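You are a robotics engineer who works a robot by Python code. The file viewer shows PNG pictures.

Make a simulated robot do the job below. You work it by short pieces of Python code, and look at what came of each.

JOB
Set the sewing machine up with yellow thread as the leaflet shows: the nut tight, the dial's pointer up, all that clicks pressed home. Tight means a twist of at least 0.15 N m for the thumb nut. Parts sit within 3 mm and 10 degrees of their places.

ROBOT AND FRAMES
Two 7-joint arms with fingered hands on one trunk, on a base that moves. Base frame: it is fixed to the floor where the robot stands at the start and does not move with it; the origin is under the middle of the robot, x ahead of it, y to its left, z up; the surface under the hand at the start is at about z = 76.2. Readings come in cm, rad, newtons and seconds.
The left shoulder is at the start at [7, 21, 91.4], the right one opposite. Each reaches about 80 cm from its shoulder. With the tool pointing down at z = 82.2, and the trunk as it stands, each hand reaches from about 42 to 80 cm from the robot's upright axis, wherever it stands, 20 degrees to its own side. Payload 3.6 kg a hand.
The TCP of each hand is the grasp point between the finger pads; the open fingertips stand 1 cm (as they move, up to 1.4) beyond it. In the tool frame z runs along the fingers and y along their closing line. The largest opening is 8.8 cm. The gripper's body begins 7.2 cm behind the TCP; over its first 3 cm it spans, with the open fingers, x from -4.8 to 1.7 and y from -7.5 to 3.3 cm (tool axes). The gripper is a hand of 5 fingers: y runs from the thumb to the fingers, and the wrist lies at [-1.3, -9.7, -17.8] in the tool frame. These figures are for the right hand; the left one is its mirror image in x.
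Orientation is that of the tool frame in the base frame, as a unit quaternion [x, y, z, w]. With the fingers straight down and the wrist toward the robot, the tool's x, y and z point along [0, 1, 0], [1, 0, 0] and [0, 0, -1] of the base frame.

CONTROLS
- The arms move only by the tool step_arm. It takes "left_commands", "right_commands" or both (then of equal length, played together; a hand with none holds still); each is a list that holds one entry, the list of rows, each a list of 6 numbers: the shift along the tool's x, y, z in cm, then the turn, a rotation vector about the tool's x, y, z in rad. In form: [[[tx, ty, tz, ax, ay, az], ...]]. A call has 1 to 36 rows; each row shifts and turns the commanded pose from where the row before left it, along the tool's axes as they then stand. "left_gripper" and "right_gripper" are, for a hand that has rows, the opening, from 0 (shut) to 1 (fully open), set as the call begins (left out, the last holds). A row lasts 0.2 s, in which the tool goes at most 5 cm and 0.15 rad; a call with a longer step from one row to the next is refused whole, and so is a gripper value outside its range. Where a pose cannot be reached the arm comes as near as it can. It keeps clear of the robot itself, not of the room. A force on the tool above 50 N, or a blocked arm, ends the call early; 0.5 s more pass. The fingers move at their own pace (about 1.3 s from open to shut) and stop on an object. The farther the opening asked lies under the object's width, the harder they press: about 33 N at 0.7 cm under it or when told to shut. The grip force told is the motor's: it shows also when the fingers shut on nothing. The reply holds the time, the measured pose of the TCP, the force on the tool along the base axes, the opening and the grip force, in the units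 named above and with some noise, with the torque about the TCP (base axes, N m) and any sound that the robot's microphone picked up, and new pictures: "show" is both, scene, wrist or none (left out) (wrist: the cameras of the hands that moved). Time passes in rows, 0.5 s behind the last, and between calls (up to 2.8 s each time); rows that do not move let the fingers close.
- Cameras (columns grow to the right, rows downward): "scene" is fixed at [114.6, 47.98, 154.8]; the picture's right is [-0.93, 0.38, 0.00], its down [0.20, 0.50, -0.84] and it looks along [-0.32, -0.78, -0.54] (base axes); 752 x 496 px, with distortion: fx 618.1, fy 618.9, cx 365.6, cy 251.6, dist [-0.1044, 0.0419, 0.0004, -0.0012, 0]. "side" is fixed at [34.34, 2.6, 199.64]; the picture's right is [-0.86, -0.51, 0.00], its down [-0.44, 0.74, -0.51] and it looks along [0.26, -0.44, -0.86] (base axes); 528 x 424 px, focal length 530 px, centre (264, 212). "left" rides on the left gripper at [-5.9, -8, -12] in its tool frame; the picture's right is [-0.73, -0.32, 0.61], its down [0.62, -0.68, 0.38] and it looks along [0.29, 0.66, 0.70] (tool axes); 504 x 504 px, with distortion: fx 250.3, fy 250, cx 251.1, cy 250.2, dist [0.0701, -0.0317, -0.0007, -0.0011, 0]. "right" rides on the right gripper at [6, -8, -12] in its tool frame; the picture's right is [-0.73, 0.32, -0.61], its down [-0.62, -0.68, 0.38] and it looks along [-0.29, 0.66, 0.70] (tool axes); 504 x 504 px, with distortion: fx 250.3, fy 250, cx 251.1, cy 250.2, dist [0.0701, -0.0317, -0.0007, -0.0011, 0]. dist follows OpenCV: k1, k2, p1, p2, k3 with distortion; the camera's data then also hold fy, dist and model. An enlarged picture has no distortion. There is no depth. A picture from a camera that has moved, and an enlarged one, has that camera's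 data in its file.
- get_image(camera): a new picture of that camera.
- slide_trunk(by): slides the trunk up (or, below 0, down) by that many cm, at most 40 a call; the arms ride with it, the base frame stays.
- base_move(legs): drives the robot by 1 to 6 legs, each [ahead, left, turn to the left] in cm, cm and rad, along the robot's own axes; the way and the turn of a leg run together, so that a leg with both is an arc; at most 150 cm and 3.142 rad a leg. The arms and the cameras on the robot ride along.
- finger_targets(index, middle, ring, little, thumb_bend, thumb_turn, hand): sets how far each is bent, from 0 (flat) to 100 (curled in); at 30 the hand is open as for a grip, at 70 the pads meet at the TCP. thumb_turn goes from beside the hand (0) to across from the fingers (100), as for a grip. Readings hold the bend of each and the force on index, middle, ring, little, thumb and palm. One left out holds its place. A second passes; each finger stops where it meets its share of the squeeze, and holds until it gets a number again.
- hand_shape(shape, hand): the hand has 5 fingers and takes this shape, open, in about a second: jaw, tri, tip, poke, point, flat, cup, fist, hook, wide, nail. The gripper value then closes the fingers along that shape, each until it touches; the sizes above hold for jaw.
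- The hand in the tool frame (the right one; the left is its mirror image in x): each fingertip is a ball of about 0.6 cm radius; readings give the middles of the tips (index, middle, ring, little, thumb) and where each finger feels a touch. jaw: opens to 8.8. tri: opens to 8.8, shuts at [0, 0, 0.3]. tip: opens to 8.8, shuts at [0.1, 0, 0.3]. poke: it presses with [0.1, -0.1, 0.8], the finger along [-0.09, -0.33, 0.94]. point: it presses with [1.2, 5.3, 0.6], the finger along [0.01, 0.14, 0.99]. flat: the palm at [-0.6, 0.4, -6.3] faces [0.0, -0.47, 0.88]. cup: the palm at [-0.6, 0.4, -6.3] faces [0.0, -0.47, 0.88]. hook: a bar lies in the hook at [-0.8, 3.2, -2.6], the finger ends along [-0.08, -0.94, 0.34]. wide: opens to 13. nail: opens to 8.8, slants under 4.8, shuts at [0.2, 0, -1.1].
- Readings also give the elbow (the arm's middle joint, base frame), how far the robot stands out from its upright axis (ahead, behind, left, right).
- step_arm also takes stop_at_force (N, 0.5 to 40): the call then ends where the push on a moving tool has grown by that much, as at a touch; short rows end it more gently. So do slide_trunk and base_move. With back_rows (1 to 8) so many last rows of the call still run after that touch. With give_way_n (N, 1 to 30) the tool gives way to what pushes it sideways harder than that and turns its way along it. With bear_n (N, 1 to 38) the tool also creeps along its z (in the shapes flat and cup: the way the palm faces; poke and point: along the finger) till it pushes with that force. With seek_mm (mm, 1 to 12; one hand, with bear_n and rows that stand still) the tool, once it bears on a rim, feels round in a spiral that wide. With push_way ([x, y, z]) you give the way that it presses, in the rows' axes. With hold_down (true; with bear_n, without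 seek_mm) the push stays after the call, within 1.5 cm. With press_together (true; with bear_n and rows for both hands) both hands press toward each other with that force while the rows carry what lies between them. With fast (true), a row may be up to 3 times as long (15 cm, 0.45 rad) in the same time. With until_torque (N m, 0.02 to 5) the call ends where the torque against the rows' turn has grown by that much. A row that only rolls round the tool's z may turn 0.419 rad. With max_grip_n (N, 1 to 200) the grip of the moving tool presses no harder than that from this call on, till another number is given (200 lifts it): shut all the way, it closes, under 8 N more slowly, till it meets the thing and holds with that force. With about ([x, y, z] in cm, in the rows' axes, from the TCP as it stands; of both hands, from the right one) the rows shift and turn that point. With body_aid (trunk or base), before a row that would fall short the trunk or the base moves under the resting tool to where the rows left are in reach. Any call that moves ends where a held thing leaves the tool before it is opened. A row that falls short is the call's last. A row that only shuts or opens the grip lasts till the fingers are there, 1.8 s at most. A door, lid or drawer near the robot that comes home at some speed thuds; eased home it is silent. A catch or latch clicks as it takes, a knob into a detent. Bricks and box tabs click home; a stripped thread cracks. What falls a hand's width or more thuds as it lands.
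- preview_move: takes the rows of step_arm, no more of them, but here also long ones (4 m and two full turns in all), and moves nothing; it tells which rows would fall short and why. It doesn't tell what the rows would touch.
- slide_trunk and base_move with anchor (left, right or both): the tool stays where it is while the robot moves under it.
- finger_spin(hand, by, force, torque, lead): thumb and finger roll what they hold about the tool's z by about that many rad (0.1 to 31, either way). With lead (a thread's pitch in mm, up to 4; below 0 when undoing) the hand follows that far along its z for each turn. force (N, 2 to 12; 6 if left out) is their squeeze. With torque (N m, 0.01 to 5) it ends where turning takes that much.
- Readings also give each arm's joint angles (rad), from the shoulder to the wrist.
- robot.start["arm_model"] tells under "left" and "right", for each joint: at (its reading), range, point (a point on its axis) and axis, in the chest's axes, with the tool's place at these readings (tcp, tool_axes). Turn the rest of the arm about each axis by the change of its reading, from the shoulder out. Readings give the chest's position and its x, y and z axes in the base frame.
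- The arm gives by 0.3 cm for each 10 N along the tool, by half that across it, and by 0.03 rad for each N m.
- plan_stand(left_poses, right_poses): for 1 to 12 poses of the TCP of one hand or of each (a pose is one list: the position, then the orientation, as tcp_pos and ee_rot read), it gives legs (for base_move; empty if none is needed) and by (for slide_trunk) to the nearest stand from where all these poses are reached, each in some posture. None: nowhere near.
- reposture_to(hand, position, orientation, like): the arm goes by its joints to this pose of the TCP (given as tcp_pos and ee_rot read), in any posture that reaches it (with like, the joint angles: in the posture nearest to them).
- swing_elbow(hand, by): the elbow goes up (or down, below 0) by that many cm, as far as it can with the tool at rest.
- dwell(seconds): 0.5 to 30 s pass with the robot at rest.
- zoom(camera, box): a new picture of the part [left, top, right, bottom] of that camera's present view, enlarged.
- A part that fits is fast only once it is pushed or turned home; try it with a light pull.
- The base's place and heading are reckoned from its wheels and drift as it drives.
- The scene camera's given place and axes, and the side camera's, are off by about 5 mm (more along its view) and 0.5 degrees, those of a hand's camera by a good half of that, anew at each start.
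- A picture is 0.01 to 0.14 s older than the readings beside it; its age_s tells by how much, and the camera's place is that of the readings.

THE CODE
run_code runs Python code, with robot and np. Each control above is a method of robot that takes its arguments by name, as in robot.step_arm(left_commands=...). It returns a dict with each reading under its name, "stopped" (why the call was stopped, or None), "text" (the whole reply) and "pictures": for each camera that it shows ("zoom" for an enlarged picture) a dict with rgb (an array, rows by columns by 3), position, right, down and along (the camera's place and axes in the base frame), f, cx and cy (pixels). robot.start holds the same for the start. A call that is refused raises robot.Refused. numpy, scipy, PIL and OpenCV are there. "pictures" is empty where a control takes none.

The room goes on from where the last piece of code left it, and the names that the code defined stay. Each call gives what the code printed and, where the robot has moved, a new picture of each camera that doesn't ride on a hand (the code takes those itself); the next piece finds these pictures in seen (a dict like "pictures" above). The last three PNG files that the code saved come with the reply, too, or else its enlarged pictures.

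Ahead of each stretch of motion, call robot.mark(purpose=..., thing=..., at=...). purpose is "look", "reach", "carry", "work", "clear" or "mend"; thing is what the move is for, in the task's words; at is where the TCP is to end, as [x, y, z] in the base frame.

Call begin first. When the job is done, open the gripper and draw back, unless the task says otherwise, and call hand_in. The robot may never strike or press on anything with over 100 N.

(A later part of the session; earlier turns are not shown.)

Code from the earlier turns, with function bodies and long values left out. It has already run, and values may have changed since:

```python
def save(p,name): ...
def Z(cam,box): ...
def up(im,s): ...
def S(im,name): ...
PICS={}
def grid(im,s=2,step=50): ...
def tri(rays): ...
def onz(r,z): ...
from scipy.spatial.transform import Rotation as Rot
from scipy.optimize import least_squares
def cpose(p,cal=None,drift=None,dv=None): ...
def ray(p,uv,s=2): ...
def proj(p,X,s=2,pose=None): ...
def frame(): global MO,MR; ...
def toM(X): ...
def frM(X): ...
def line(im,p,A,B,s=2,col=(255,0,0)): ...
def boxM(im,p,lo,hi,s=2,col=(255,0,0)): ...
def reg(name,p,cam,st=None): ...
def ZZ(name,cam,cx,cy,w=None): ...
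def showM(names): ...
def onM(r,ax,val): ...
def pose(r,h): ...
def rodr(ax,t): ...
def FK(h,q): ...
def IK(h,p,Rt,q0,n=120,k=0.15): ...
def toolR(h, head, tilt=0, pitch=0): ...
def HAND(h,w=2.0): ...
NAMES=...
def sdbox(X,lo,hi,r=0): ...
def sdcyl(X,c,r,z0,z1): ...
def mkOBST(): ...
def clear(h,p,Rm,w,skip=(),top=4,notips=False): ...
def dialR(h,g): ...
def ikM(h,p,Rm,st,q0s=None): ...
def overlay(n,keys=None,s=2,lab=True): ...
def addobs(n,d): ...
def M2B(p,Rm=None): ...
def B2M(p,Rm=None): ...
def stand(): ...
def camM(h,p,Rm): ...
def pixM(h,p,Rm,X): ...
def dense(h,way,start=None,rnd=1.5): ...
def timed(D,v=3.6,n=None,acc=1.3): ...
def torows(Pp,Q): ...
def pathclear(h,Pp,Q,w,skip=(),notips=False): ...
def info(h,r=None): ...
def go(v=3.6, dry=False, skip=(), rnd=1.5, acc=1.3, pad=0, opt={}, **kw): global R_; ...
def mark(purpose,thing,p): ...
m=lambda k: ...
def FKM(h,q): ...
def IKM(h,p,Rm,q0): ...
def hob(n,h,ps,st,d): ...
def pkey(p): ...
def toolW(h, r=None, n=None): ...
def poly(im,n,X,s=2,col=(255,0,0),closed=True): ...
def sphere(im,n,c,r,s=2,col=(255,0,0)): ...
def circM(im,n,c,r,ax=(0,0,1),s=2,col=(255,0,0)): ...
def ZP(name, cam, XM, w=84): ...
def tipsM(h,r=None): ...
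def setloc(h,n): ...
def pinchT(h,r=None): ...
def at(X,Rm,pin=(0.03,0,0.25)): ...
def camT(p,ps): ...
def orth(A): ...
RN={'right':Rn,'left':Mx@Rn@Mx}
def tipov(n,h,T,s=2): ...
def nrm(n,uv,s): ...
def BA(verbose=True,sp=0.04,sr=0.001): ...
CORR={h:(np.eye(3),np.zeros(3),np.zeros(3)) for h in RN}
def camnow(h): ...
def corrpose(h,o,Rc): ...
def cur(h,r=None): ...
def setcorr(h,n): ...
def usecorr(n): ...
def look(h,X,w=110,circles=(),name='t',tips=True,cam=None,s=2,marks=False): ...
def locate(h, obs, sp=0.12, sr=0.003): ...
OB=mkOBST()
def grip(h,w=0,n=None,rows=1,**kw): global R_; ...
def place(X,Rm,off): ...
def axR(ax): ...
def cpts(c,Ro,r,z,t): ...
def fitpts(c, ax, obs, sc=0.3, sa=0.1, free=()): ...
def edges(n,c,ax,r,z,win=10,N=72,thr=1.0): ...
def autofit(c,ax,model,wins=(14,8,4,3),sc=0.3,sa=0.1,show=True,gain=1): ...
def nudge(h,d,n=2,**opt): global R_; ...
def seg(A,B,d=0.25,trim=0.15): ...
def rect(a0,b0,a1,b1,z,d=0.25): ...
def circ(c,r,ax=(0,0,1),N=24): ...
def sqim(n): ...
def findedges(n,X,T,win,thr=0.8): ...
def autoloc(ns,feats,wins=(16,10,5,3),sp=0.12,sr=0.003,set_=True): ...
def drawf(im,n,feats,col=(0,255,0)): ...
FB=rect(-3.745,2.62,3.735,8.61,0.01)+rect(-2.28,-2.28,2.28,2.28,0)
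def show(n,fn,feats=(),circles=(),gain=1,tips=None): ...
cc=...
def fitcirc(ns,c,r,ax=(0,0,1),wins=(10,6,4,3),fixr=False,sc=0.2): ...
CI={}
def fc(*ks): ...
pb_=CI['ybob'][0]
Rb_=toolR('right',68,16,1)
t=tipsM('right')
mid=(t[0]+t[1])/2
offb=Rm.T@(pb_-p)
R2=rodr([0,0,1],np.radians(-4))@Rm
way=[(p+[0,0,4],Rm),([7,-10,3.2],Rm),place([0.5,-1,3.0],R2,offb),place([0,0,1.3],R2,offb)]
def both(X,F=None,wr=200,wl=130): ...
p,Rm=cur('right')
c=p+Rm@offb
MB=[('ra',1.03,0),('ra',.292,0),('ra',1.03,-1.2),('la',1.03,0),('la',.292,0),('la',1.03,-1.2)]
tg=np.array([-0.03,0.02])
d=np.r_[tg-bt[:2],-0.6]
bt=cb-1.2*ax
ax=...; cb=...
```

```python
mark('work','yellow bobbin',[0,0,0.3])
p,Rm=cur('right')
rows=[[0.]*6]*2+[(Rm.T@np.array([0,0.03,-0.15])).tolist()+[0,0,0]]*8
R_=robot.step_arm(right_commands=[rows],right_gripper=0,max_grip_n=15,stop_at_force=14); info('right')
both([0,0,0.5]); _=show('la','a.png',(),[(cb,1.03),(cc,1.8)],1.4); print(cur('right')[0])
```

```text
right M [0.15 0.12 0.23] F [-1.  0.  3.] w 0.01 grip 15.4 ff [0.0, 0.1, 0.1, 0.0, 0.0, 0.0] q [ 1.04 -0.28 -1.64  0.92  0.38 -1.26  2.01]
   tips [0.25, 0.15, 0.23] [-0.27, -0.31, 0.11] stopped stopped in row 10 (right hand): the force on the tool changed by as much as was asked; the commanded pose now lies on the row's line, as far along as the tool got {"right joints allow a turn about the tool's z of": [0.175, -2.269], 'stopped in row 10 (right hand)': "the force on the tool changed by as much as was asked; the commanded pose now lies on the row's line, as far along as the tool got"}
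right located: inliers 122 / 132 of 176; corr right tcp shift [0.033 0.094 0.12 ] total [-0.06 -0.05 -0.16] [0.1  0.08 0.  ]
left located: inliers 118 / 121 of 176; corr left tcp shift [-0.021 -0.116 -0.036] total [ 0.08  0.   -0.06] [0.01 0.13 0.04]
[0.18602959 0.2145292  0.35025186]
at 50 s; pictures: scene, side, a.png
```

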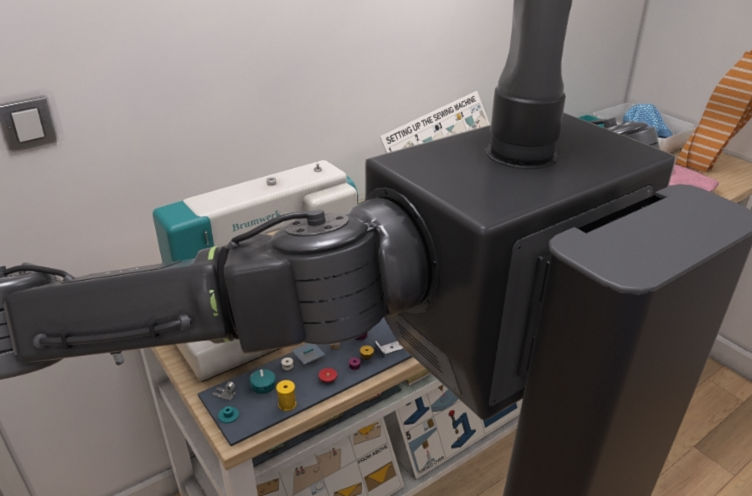

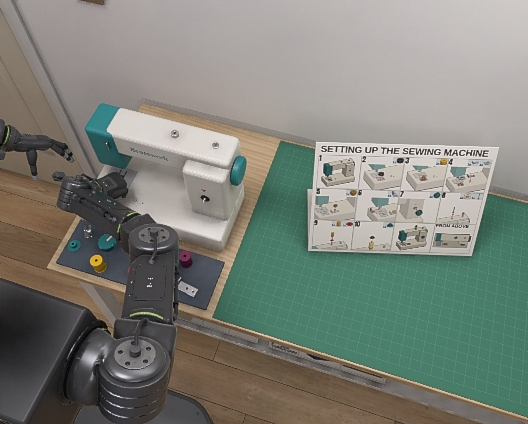

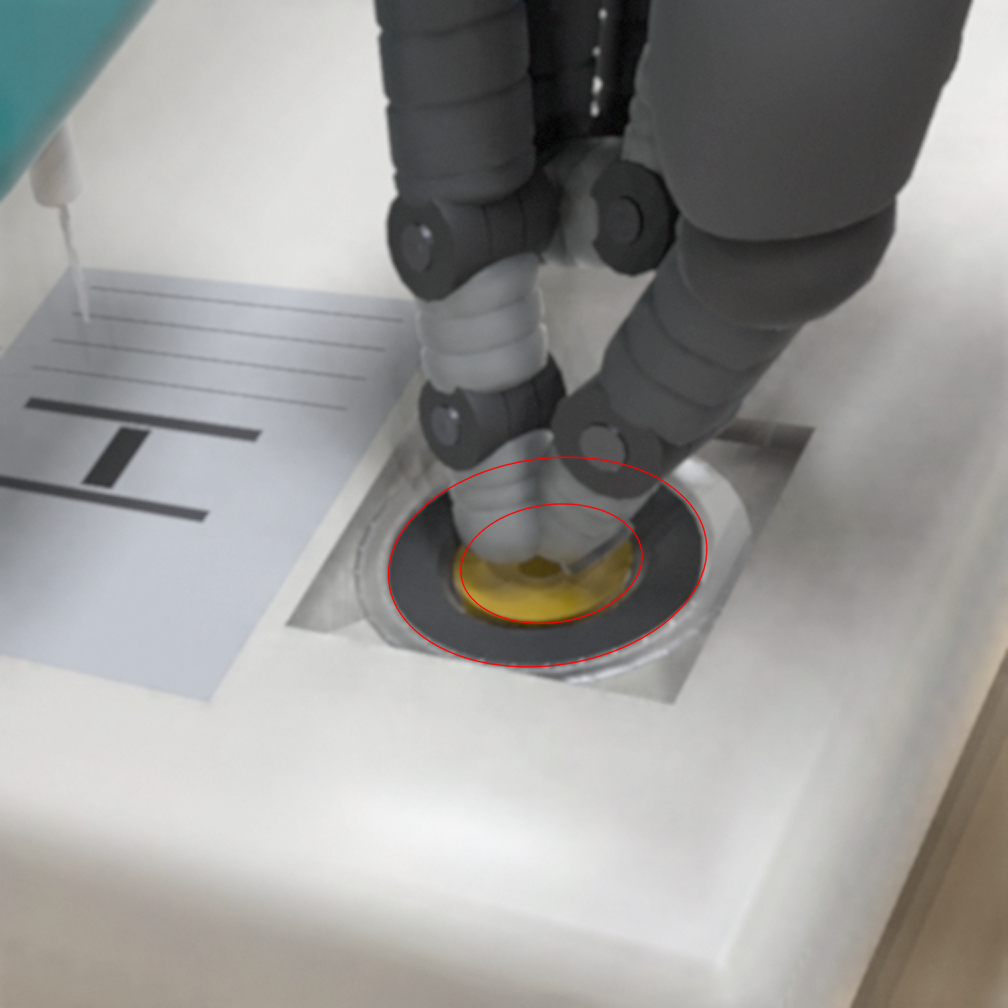

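```python
def fitrigid(ns,feats,c,Ro=np.eye(3),wins=(12,8,4,3),sc=0.2,sa=(0.05,0.05,0.1),quiet=False):
    # feats in the object's frame: one list, or a dict by picture; returns centre and rotation in the machine frame
    c=np.array(c,float); c0=c.copy(); R0_=Ro.copy(); x=np.zeros(6)
    FF={n:(feats[n] if isinstance(feats,dict) else feats) for n in ns}
    XT={n:(np.array([f[0] for f in F]),np.array([f[1] for f in F])) for n,F in FF.items()}
    for w in wins:
        Rx=Rot.from_rotvec(x[3:]).as_matrix()@R0_
        E={n:findedges(n,c0+x[:3]+XT[n][0]@Rx.T,XT[n][1]@Rx.T,w) for n in ns}
        def f(x):
            Rx=Rot.from_rotvec(x[3:]).as_matrix()@R0_; res=[x[:3]/sc,x[3:]/np.array(sa)]
            for n,(ok,Q,Nn) in E.items():
                if ok.sum(): res.append(((proj(n,frM(c0+x[:3]+XT[n][0][ok]@Rx.T)).reshape(-1,2)-Q[ok])*Nn[ok]).sum(1)/1.5)
            return np.concatenate(res)
        s=least_squares(f,x,loss='cauchy',f_scale=max(0.7,w/6),x_scale=[.1]*3+[.03]*3); x=s.x
    Rx=Rot.from_rotvec(x[3:]).as_matrix()@R0_
    if not quiet: print('centre',(c0+x[:3]).round(3),'rot deg',np.degrees(Rot.from_matrix(Rx).as_rotvec()).round(2),'inl',int((abs(s.fun[6:])<1).sum()),'/',len(s.fun)-6)
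    return c0+x[:3],Rx
def tf(feats,c,Ro): return [(np.array(c)+Ro@X,Ro@T) for X,T in feats]
def boxf(lo,hi,d=0.15):
    F=rect(lo[0],lo[1],hi[0],hi[1],hi[2],d)+rect(lo[0],lo[1],hi[0],hi[1],lo[2],d)
    return F
cv=np.array([13.27,-9.56,-5.1])
FC=boxf([-2.2,-2.2,-0.25],[2.2,2.2,0],0.2); FR=boxf([-1,-.17,0],[1,.17,.3],0.1)
ims=[]
for n in ['sc2','sd2','r7','r1']:
    im=show(n,None,tf(FC+FR,cv,np.eye(3))); u=proj(n,frM(cv)); x0=int(np.clip(u[0]-230,0,im.shape[1]-460)); y0=int(np.clip(u[1]-200,0,im.shape[0]-400)); ims.append(up(im[y0:y0+400,x0:x0+460],1.5))
S(np.vstack([np.hstack(ims[:2]),np.hstack(ims[2:])]),'a.png')
S(up(ZZ('t','scene',310,354,36)['rgb'],1.5),'b.png')
```

```text
at 50 s; pictures: a.png, b.png
```

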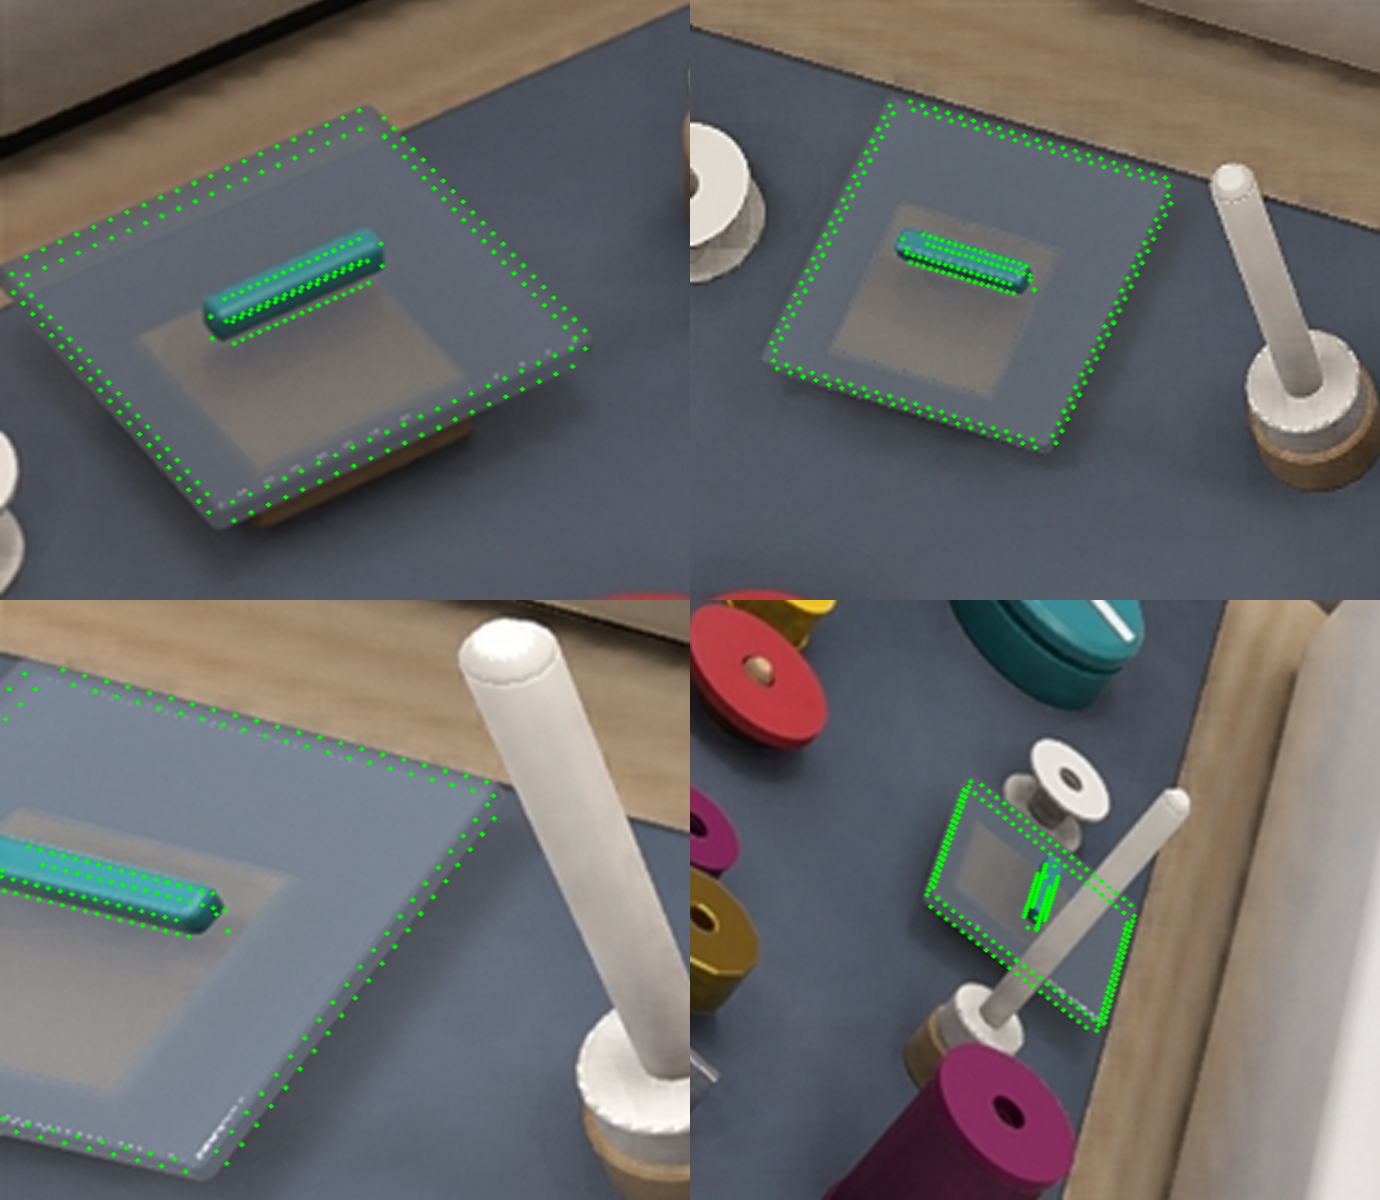

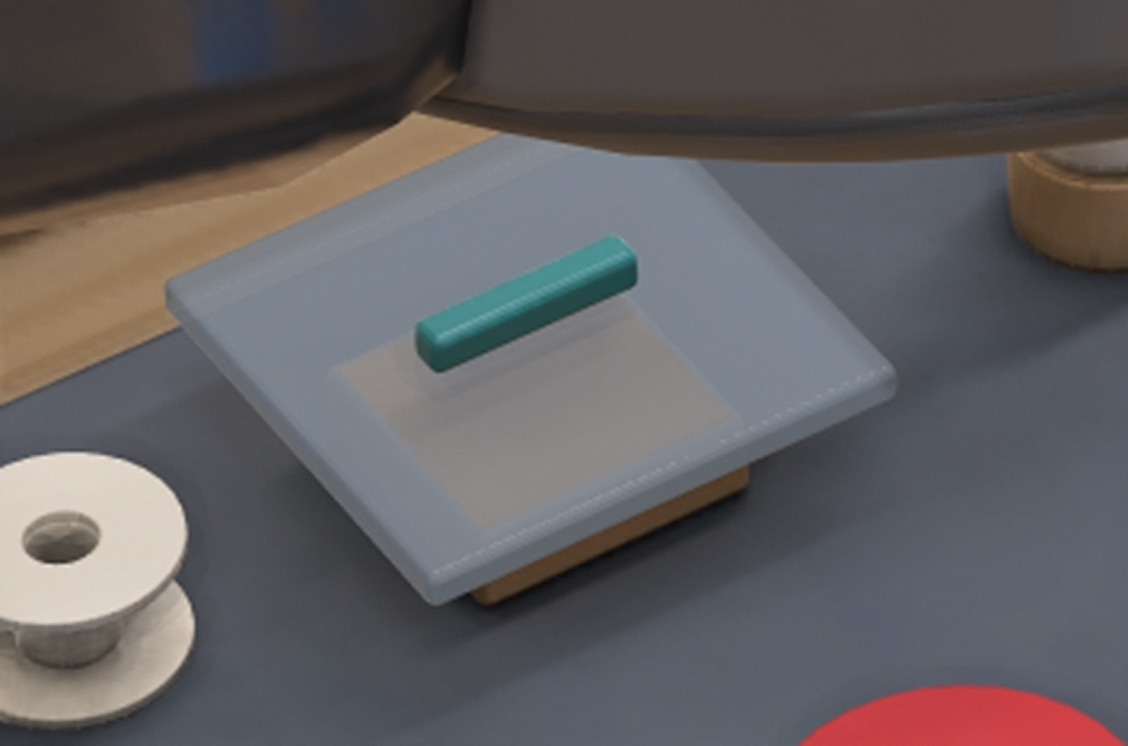

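```python
cv=np.array([13.23,-9.52,-5.08])
mark('reach','bobbin cover',cv)
R_=robot.hand_shape(shape='nail',hand='left'); info('left'); print(R_['left_fingertips'],R_['left_bend'])
p,Rm=cur('right')
wayR=[(p+[0.5,-0.5,3],Rm),([8,-5,7],toolR('right',90,10)),([24,-11,8],toolR('right',135,-8)),([37,-14,4],toolR('right',165,-18))]
wayL=[([-14,-6,6],toolR('left',60,18)),([-4,-10,6.5],toolR('left',75,10)),(cv+[-2,0,8],toolR('left',88,2)),(cv+[0,0,2.0],toolR('left',90,0))]
go(right=wayR,left=wayL,lw=1.6,rw=1.6,rnd=4,dry=True)
```

```text
left M [-14.96  -0.27   5.06] F [ 0.6 -0.1  0.8] w 8.59 grip 0.0 ff [0.1, 0.0, 0.1, 0.2, 0.0, 0.0] q [ 1.32  1.07 -1.82  1.27  2.4  -0.72 -0.79]
   tips [0.06, 4.83, 0.23] [0.03, -5.0, 0.09] stopped None {}
[[0.06, 4.83, 0.23], [0.74, -0.32, -3.48], [2.15, -0.69, -4.19], [3.1, -0.71, -4.55], [0.03, -5.0, 0.09]] [31.0, 90.0, 92.0, 92.0, 33.0, 97.0]
left 19 rows [(1.1, 'cover', 'idist', 77), (1.55, 'bed', 'iprox', 77), (2.29, 'table', 'idist', 77)]
right 19 rows [(-0.5, 'bed', 'tdist', 0), (1.29, 'head', 'iprox', 3), (1.73, 'stud', 'lprox', 0)]
every row is in reach
left fingertips at the last pose, as now bent (base frame): [[92.7, -39.1, 79.8], [92.2, -34.0, 83.5], [93.5, -33.3, 84.2], [94.5, -33.1, 84.6], [90.5, -29.6, 79.9]]
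right fingertips at the last pose, as now bent (base frame): [[67.6, -35.1, 86.7], [67.3, -34.3, 91.9], [67.1, -35.5, 92.9], [67.0, -36.3, 93.6], [67.2, -35.6, 87.0]]
at 51 s; pictures: scene, side
```

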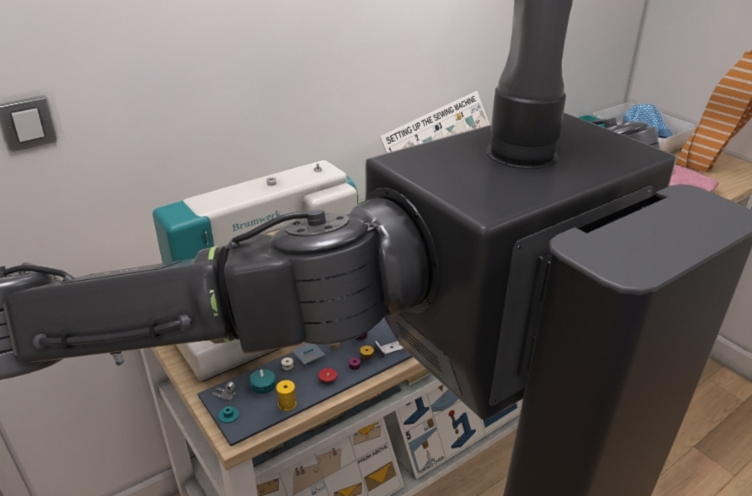

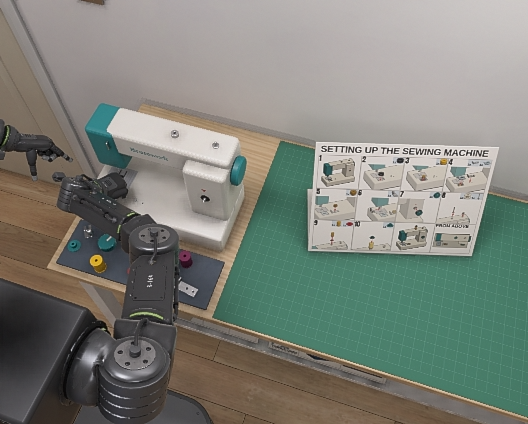

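```python
from scipy.spatial.distance import cdist
def handgap(pl,Rl,pr,Rr):
    a,ra,ia=HAND('left',3); b,rb,ib=HAND('right',3); D=cdist(a@Rl.T+pl,b@Rr.T+pr)-ra[:,None]-rb[None]; i,j=np.unravel_index(D.argmin(),D.shape)
    return round(float(D.min()),1),NAMES[ia[i]],NAMES[ib[j]]
def gap(left=None,right=None,v=3.6,rnd=4,acc=1.3):
    W={'left':left,'right':right}; D={h:dense(h,W[h] or [(cur(h)[0]+1e-3,None)],rnd=rnd) for h in W}; n=max(len(timed(D[h],v,acc=acc)[0])-1 for h in W)
    (pl,ql),(pr,qr)=[timed(D[h],v,n,acc) for h in('left','right')]
    return min(handgap(pl[i],ql[i].as_matrix(),pr[i],qr[i].as_matrix())+(i,) for i in range(n+1))
g=gap(wayL,wayR); print(g); assert g[0]>3
mark('reach','bobbin cover',cv)
go(right=wayR,left=wayL,lw=1.6,rnd=4)
print(R_['left_fingertips'])
look('left',cv,230,name='la'); F1=fc('wbob','felt','pbob','pspool','yspool'); autoloc('la',F1,wins=(24,14,8,4,3))
print(tipsM('left')); _=show('la','a.png',F1+tf(FC+FR,cv,np.eye(3)),tips='left')
look('left',cv,150,name='ra',cam='right'); _=show('ra','b.png',F1+tf(FC+FR,cv,np.eye(3)),tips='left')
```

```text
(8.9, 'cam', 'cam', 10)
left M [13.22 -9.57 -3.11] F [ 0.1 -0.3 -0.7] w 1.64 grip 0.0 ff [0.0, 0.0, 0.1, 0.0, 0.0, 0.0] q [ 1.13  0.46 -1.93  1.85  0.32 -1.28  1.82]
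   tips [-0.2, 1.42, -1.06] [-0.2, -1.59, -1.2] stopped None {"left joints allow a turn about the tool's z of": [1.396, -1.571], "right joints allow a turn about the tool's z of": [1.396, -0.175]}
right M [ 37.02 -14.37   3.84] F [ 1.5 -0.7  1.2] w 0.01 grip 15.0 ff [0.0, 0.1, 0.0, 0.0, 0.0, 0.0] q [ 1.58  1.15 -2.29  2.16  0.69 -0.33  0.09]
   tips [0.16, -0.21, 0.09] [-0.63, 0.0, 0.12] stopped None {"left joints allow a turn about the tool's z of": [1.396, -1.571], "right joints allow a turn about the tool's z of": [1.396, -0.175]}
[[-0.2, 1.42, -1.06], [0.76, -0.28, -3.9], [2.12, -0.58, -4.64], [3.03, -0.73, -5.2], [-0.2, -1.59, -1.2]]
left located: inliers 18 / 22 of 240; corr left tcp shift [-0.485  0.172 -0.999] total [-0.42  0.19 -1.12] [-0.03  0.05 -0.04]
(array([12.93035239, -7.97680502, -3.05684486]), array([ 12.92342146, -10.98636129,  -2.90777092]))
at 59 s; pictures: scene, side, a.png, b.png
```

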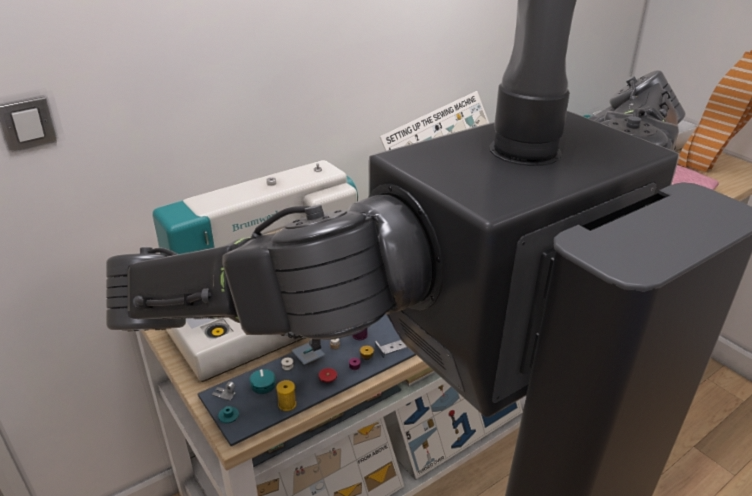

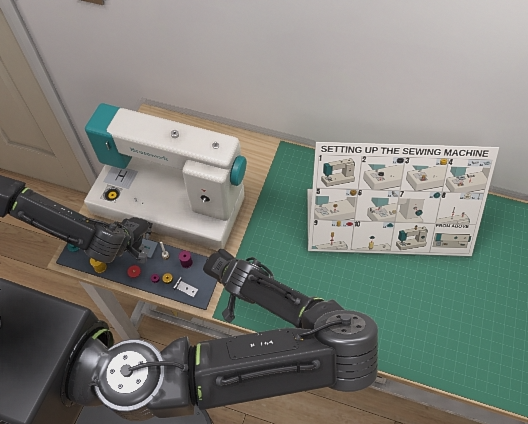

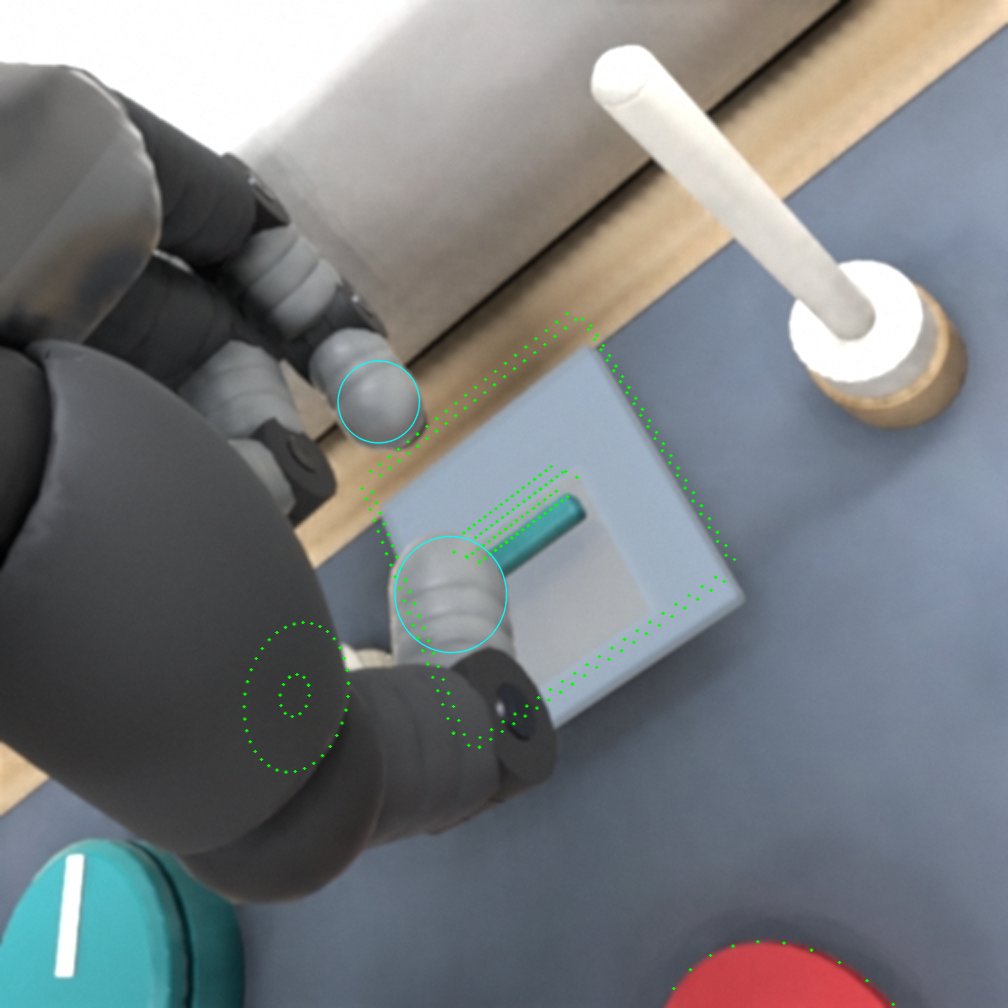

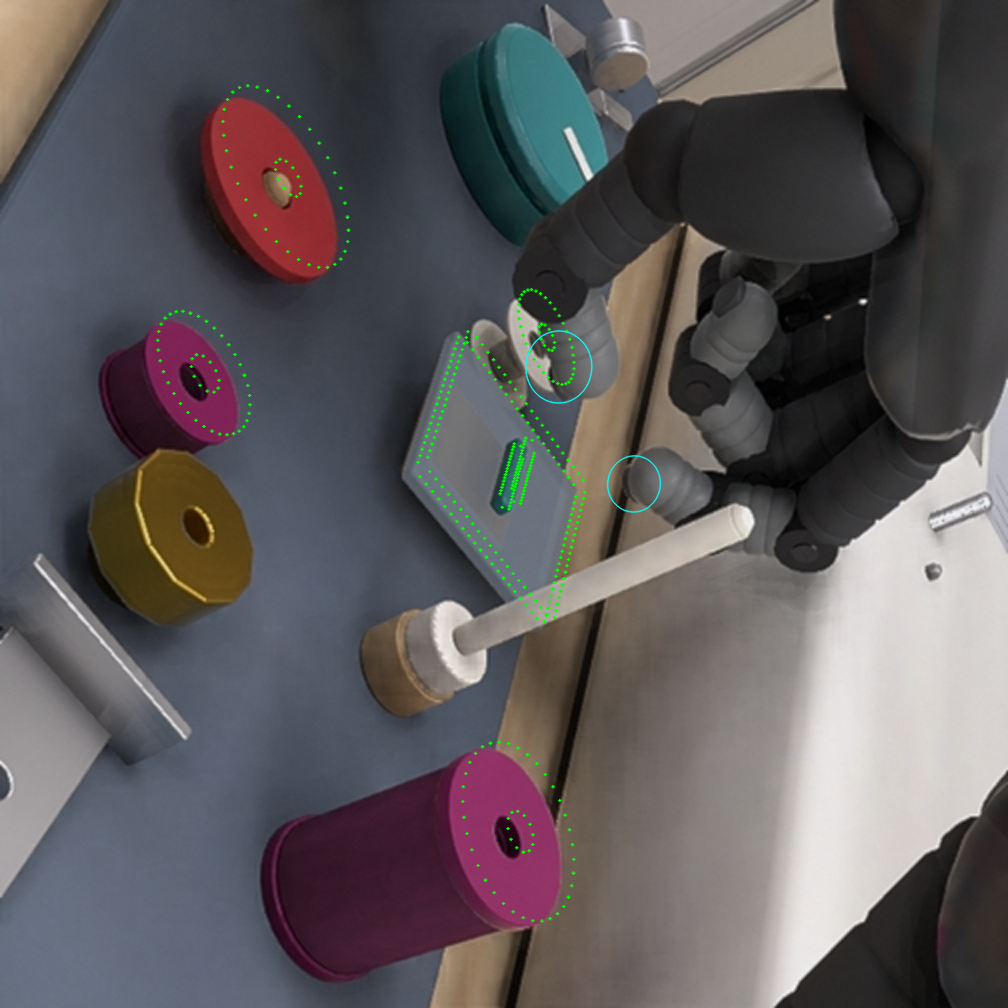

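```python
def resetcorr(h): CORR[h]=(np.eye(3),np.zeros(3),np.zeros(3))
resetcorr('left'); resetcorr('right')
autoloc('ra',F1,wins=(30,16,8,4,3),sp=0.2)
c,r,q=fitcirc(['sc2','sd2','r7','r1','ra'],[18.75,-9.97,-4.6],0.8); print('collar',c.round(3),r,q); CI['collar']=(c,r,0.3)
CI['dial']=(np.array([2.895,-11.48,-4.347]),2.07,2.07)
FP=circ(c,r,N=36)
def wide(h,name,cx,cy,w):
    ZZ(name,h,cx,cy,w); usecorr(name); return name
wide('left','lw',330,350,340)
F2=F1+FP+circ(CI['dial'][0],2.07,N=48)
S(show('lw',None,F2),'c.png')
autoloc('lw',F2,wins=(16,10,6,4,3),sp=0.15); usecorr('la'); 
cv,Rcv=fitrigid(['la','ra','sc2','sd2','r7'],FC,cv,sa=(0.005,0.005,0.05))
_=show('lw','a.png',F2+tf(FC+FR,cv,Rcv),tips='left'); _=show('ra','b.png',F2+tf(FC+FR,cv,Rcv),tips='left');_=show('la','c.png',F2+tf(FC+FR,cv,Rcv),tips='left'); print(tipsM('left'))
```

```text
right located: inliers 161 / 174 of 240; corr right tcp shift [-0.075 -0.012  0.027] total [-0.07 -0.01  0.03] [-0.1   0.17  0.08]
collar [18.73  -9.994 -4.428] 0.8062131823376156 222/226
left located: inliers 76 / 103 of 324; corr left tcp shift [0. 0. 0.] total [0. 0. 0.] [ 0. -0. -0.]
centre [13.251 -9.605 -5.067] rot deg [ 1.23  0.57 -0.13] inl 420 / 479
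(array([13.34370102, -8.1704517 , -1.93391054]), array([ 13.33858224, -11.18007883,  -1.78620027]))
at 61 s; pictures: a.png, b.png, c.png
```

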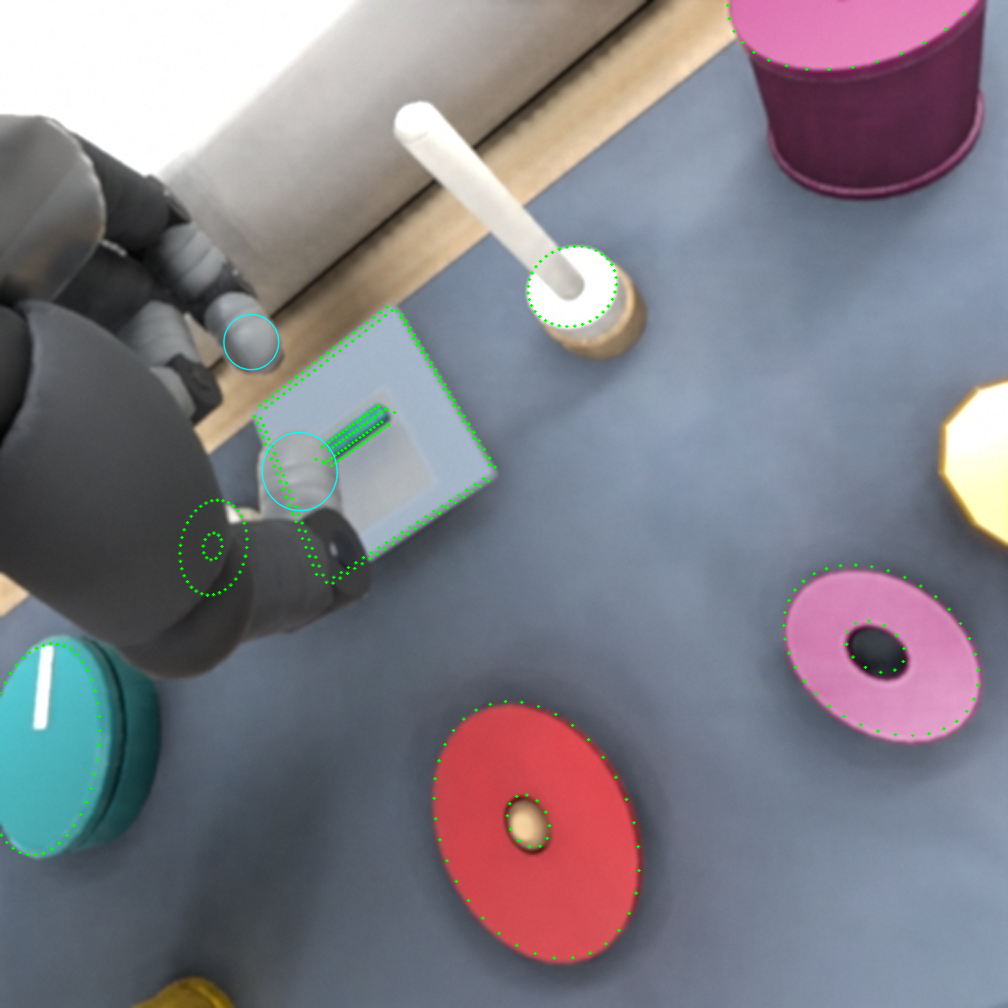

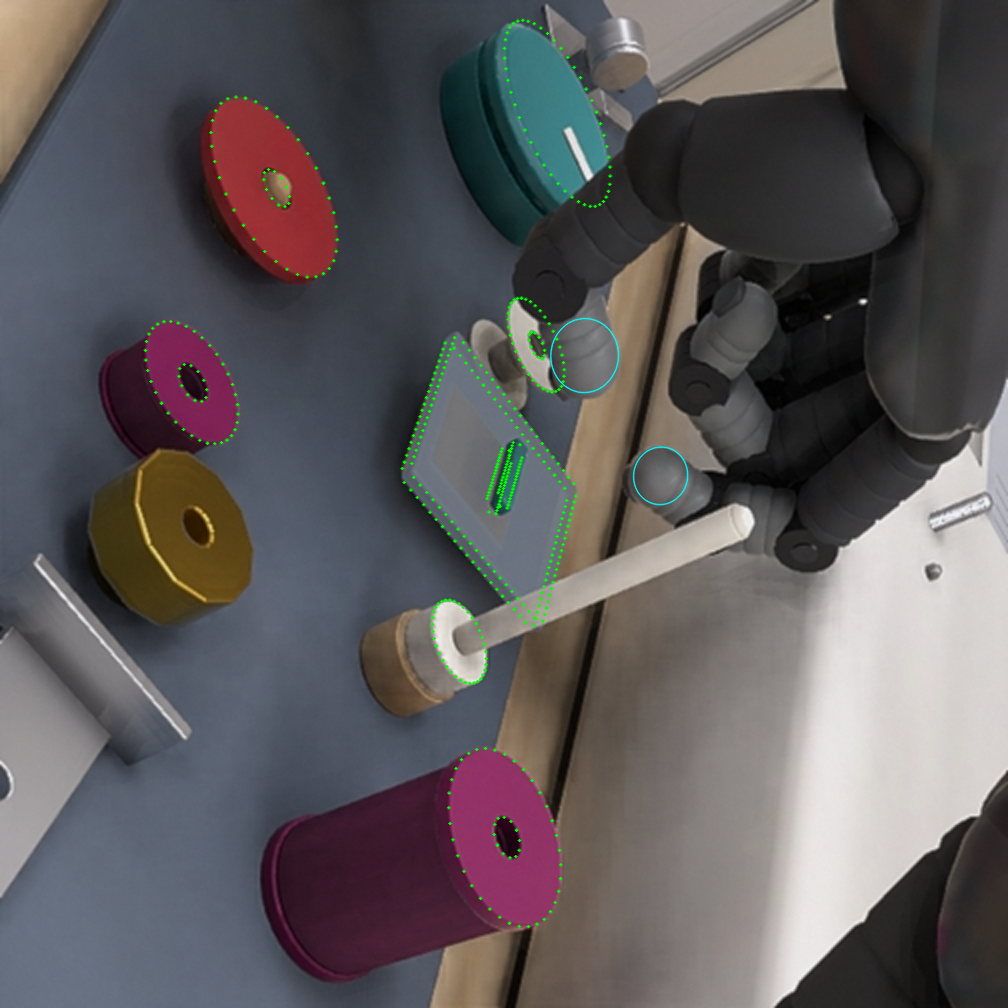

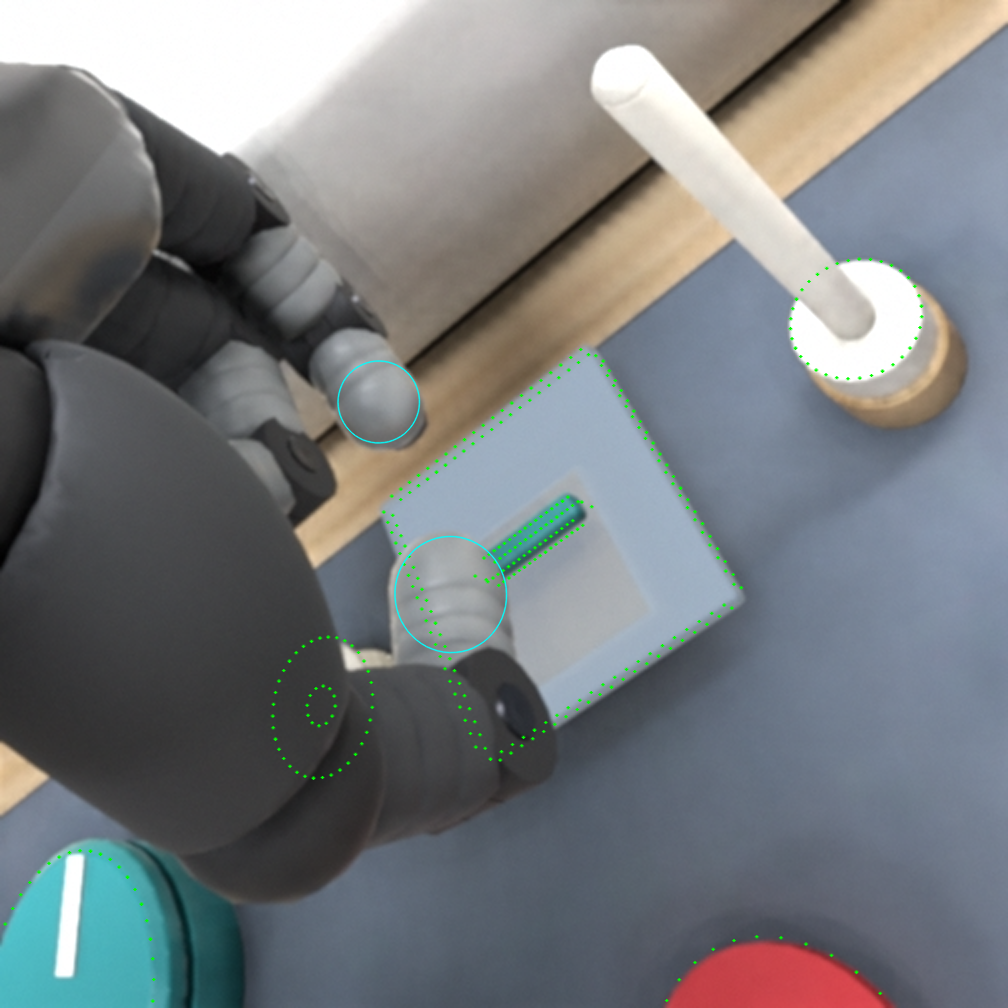

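```python
def autoloc(ns,feats,wins=(16,10,5,3),sp=0.12,sr=0.003,set_=True):
    if isinstance(ns,str): ns=[ns]
    X=np.array([f[0] for f in feats]);T=np.array([f[1] for f in feats]); h=PICS[ns[0]]['cam']
    dv=PICS[ns[0]]['dv'] if PICS[ns[0]].get('dv') is not None else np.zeros(6); dv0=dv*0.5
    for w in wins:
        E={n:findedges(n,X,T,w) for n in ns}
        def f(d):
            x=dv+d; r=[(x-dv0)/np.array([sp]*3+[sr]*3)]
            for n,(ok,Q,Nn) in E.items():
                if ok.sum(): r.append(((proj(n,frM(X[ok]),pose=cpose(PICS[n],dv=x)).reshape(-1,2)-Q[ok])*Nn[ok]).sum(1)/2.5)
            return np.concatenate(r)
        cs=max(0.6,w/8)
        def loss(z):
            rho=np.array([np.log1p(z),1/(1+z),-1/(1+z)**2]); rho[:,:6]=np.array([z[:6],np.ones(6),np.zeros(6)]); return rho
        s=least_squares(f,np.zeros(6),loss=loss,f_scale=cs,x_scale=[.1]*3+[.003]*3); dv=dv+s.x
        for n in ns: PICS[n]['dv']=dv
    print(h,'located: inliers',int((abs(s.fun[6:])<0.6).sum()),'/',len(s.fun)-6,'of',len(X),end='; ')
    if set_ and h in RN: setcorr(h,ns[0])
    else: print()
F2=F1+FP
autoloc('lw',F2,wins=(16,10,6,4,3),sp=0.15); usecorr('la')
FC=boxf([-2.22,-2.22,-0.28],[2.22,2.22,0],0.2)
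cv,Rcv=fitrigid(['la','ra','sc2','sd2','r7'],FC,cv,sa=(0.003,0.003,0.05))
def crop(im,n,XM,hw=200,z=2):
    u=proj(n,frM(XM)); x0=int(np.clip(u[0]-hw,0,im.shape[1]-2*hw)); y0=int(np.clip(u[1]-hw,0,im.shape[0]-2*hw)); return up(im[y0:y0+2*hw,x0:x0+2*hw],z)
S(np.hstack([crop(show(n,None,tf(FC+FR,cv,Rcv),tips='left'),n,cv,230,1.6) for n in('la','ra')]),'a.png'); print(tipsM('left'))
```

```text
left located: inliers 120 / 140 of 276; corr left tcp shift [ 0.018  0.044 -0.052] total [ 0.02  0.04 -0.05] [-0.02  0.06  0.12]
centre [13.235 -9.584 -5.072] rot deg [0.61 0.27 0.13] inl 490 / 575
(array([13.35992419, -8.12618543, -1.98639164]), array([ 13.36129509, -11.13577233,  -1.83778209]))
at 61 s; pictures: a.png
```

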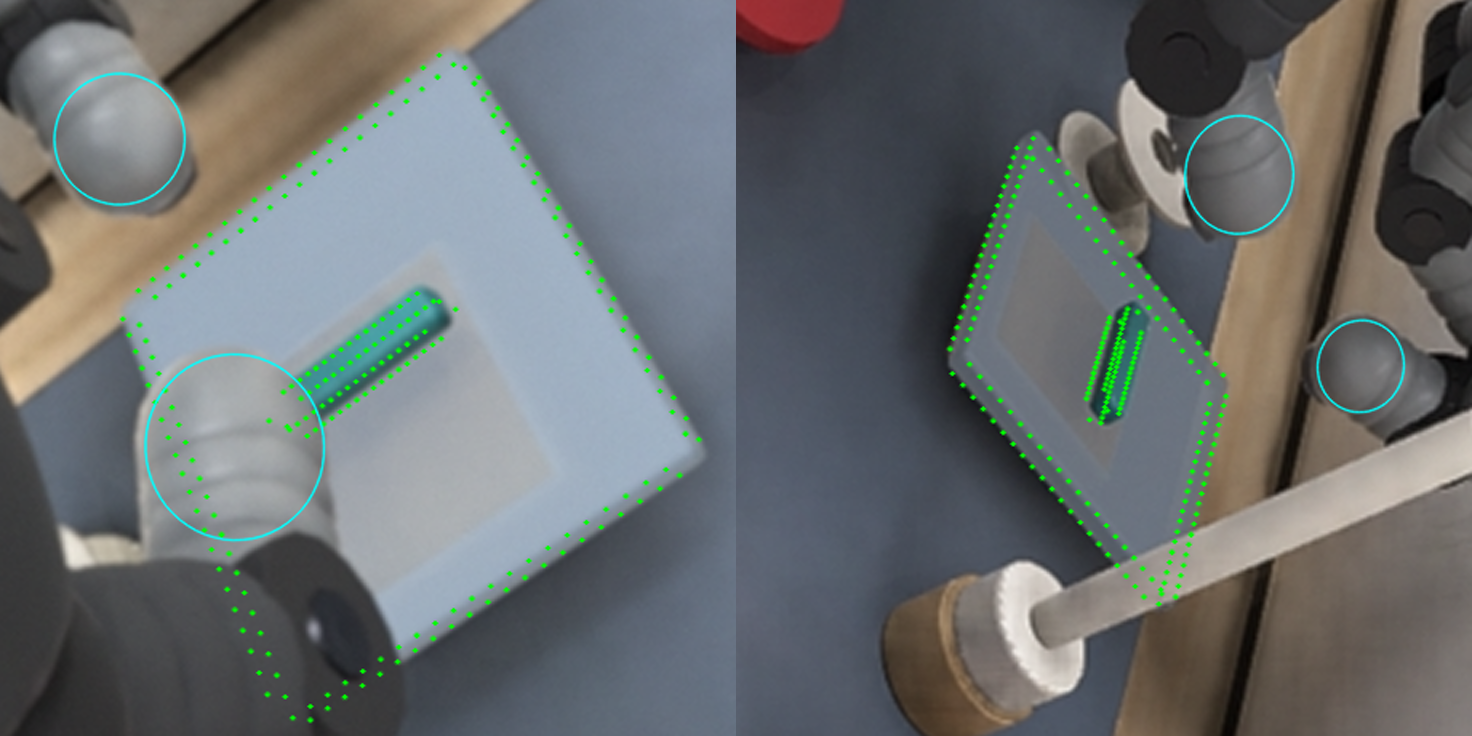

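```python
Rl=toolR('left',90,0,0)
go(left=[at([13.235,-9.55,-4.1],Rl,(-0.2,-0.08,-1.13))],lw=1.2,v=1.2)
R_=robot.step_arm(left_commands=[[[0.]*6]*4],bear_n=3); info('left'); print(tipsM('left'))
look('left',cv,150,name='ra',cam='right'); autoloc('ra',F2)
wide('left','lw',330,330,340); autoloc('lw',F2); look('left',cv,150,name='la'); print(tipsM('left'))
S(np.hstack([crop(show(n,None,tf(FC+FR,cv,Rcv),tips='left'),n,cv,hw,370/hw)[:738] for n,hw in(('la',370),('ra',185))]),'a.png')
```

```text
left M [13.13 -9.47 -5.13] F [-0.4 -0.5  0.6] w 1.0 grip 0.1 ff [0.0, 0.0, 0.0, 0.1, 0.1, 0.0] q [ 1.09  0.44 -1.93  1.78  0.28 -1.25  1.83]
   tips [-0.26, 1.14, -1.01] [-0.25, -1.34, -1.08] stopped None {"left joints allow a turn about the tool's z of": [1.396, -1.745]}
left M [13.18 -9.33 -5.44] F [0.1 0.4 2.4] w 1.19 grip 0.1 ff [2.0, 0.0, 0.0, 0.0, 0.8, 0.1] q [ 1.08  0.44 -1.94  1.77  0.28 -1.24  1.83]
   tips [-0.24, 1.19, -1.06] [-0.25, -1.34, -1.08] stopped None {'left_mean force': [-0.17, -0.08, 0.72], 'left_touch': [[-0.54, 0.81, -0.55], None, None, None, [0.11, -0.99, -0.47]], 'right_mean force': [0.25, -0.1, 0.03], "left joints allow a turn about the tool's z of": [3.491, -1.745]}
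(array([13.42161531, -8.13832337, -4.37623737]), array([ 13.43691455, -10.66829948,  -4.35657014]))
right located: inliers 192 / 214 of 276; corr right tcp shift [-0.015  0.     0.006] total [-0.09 -0.01  0.03] [-0.12  0.15  0.06]
left located: inliers 94 / 110 of 276; corr left tcp shift [-0.051 -0.097 -0.065] total [-0.04 -0.05 -0.12] [-0.08  0.01  0.14]
(array([13.36970983, -8.23380687, -4.44222739]), array([ 13.38596103, -10.7637541 ,  -4.41980131]))
at 69 s; pictures: scene, side, a.png
```

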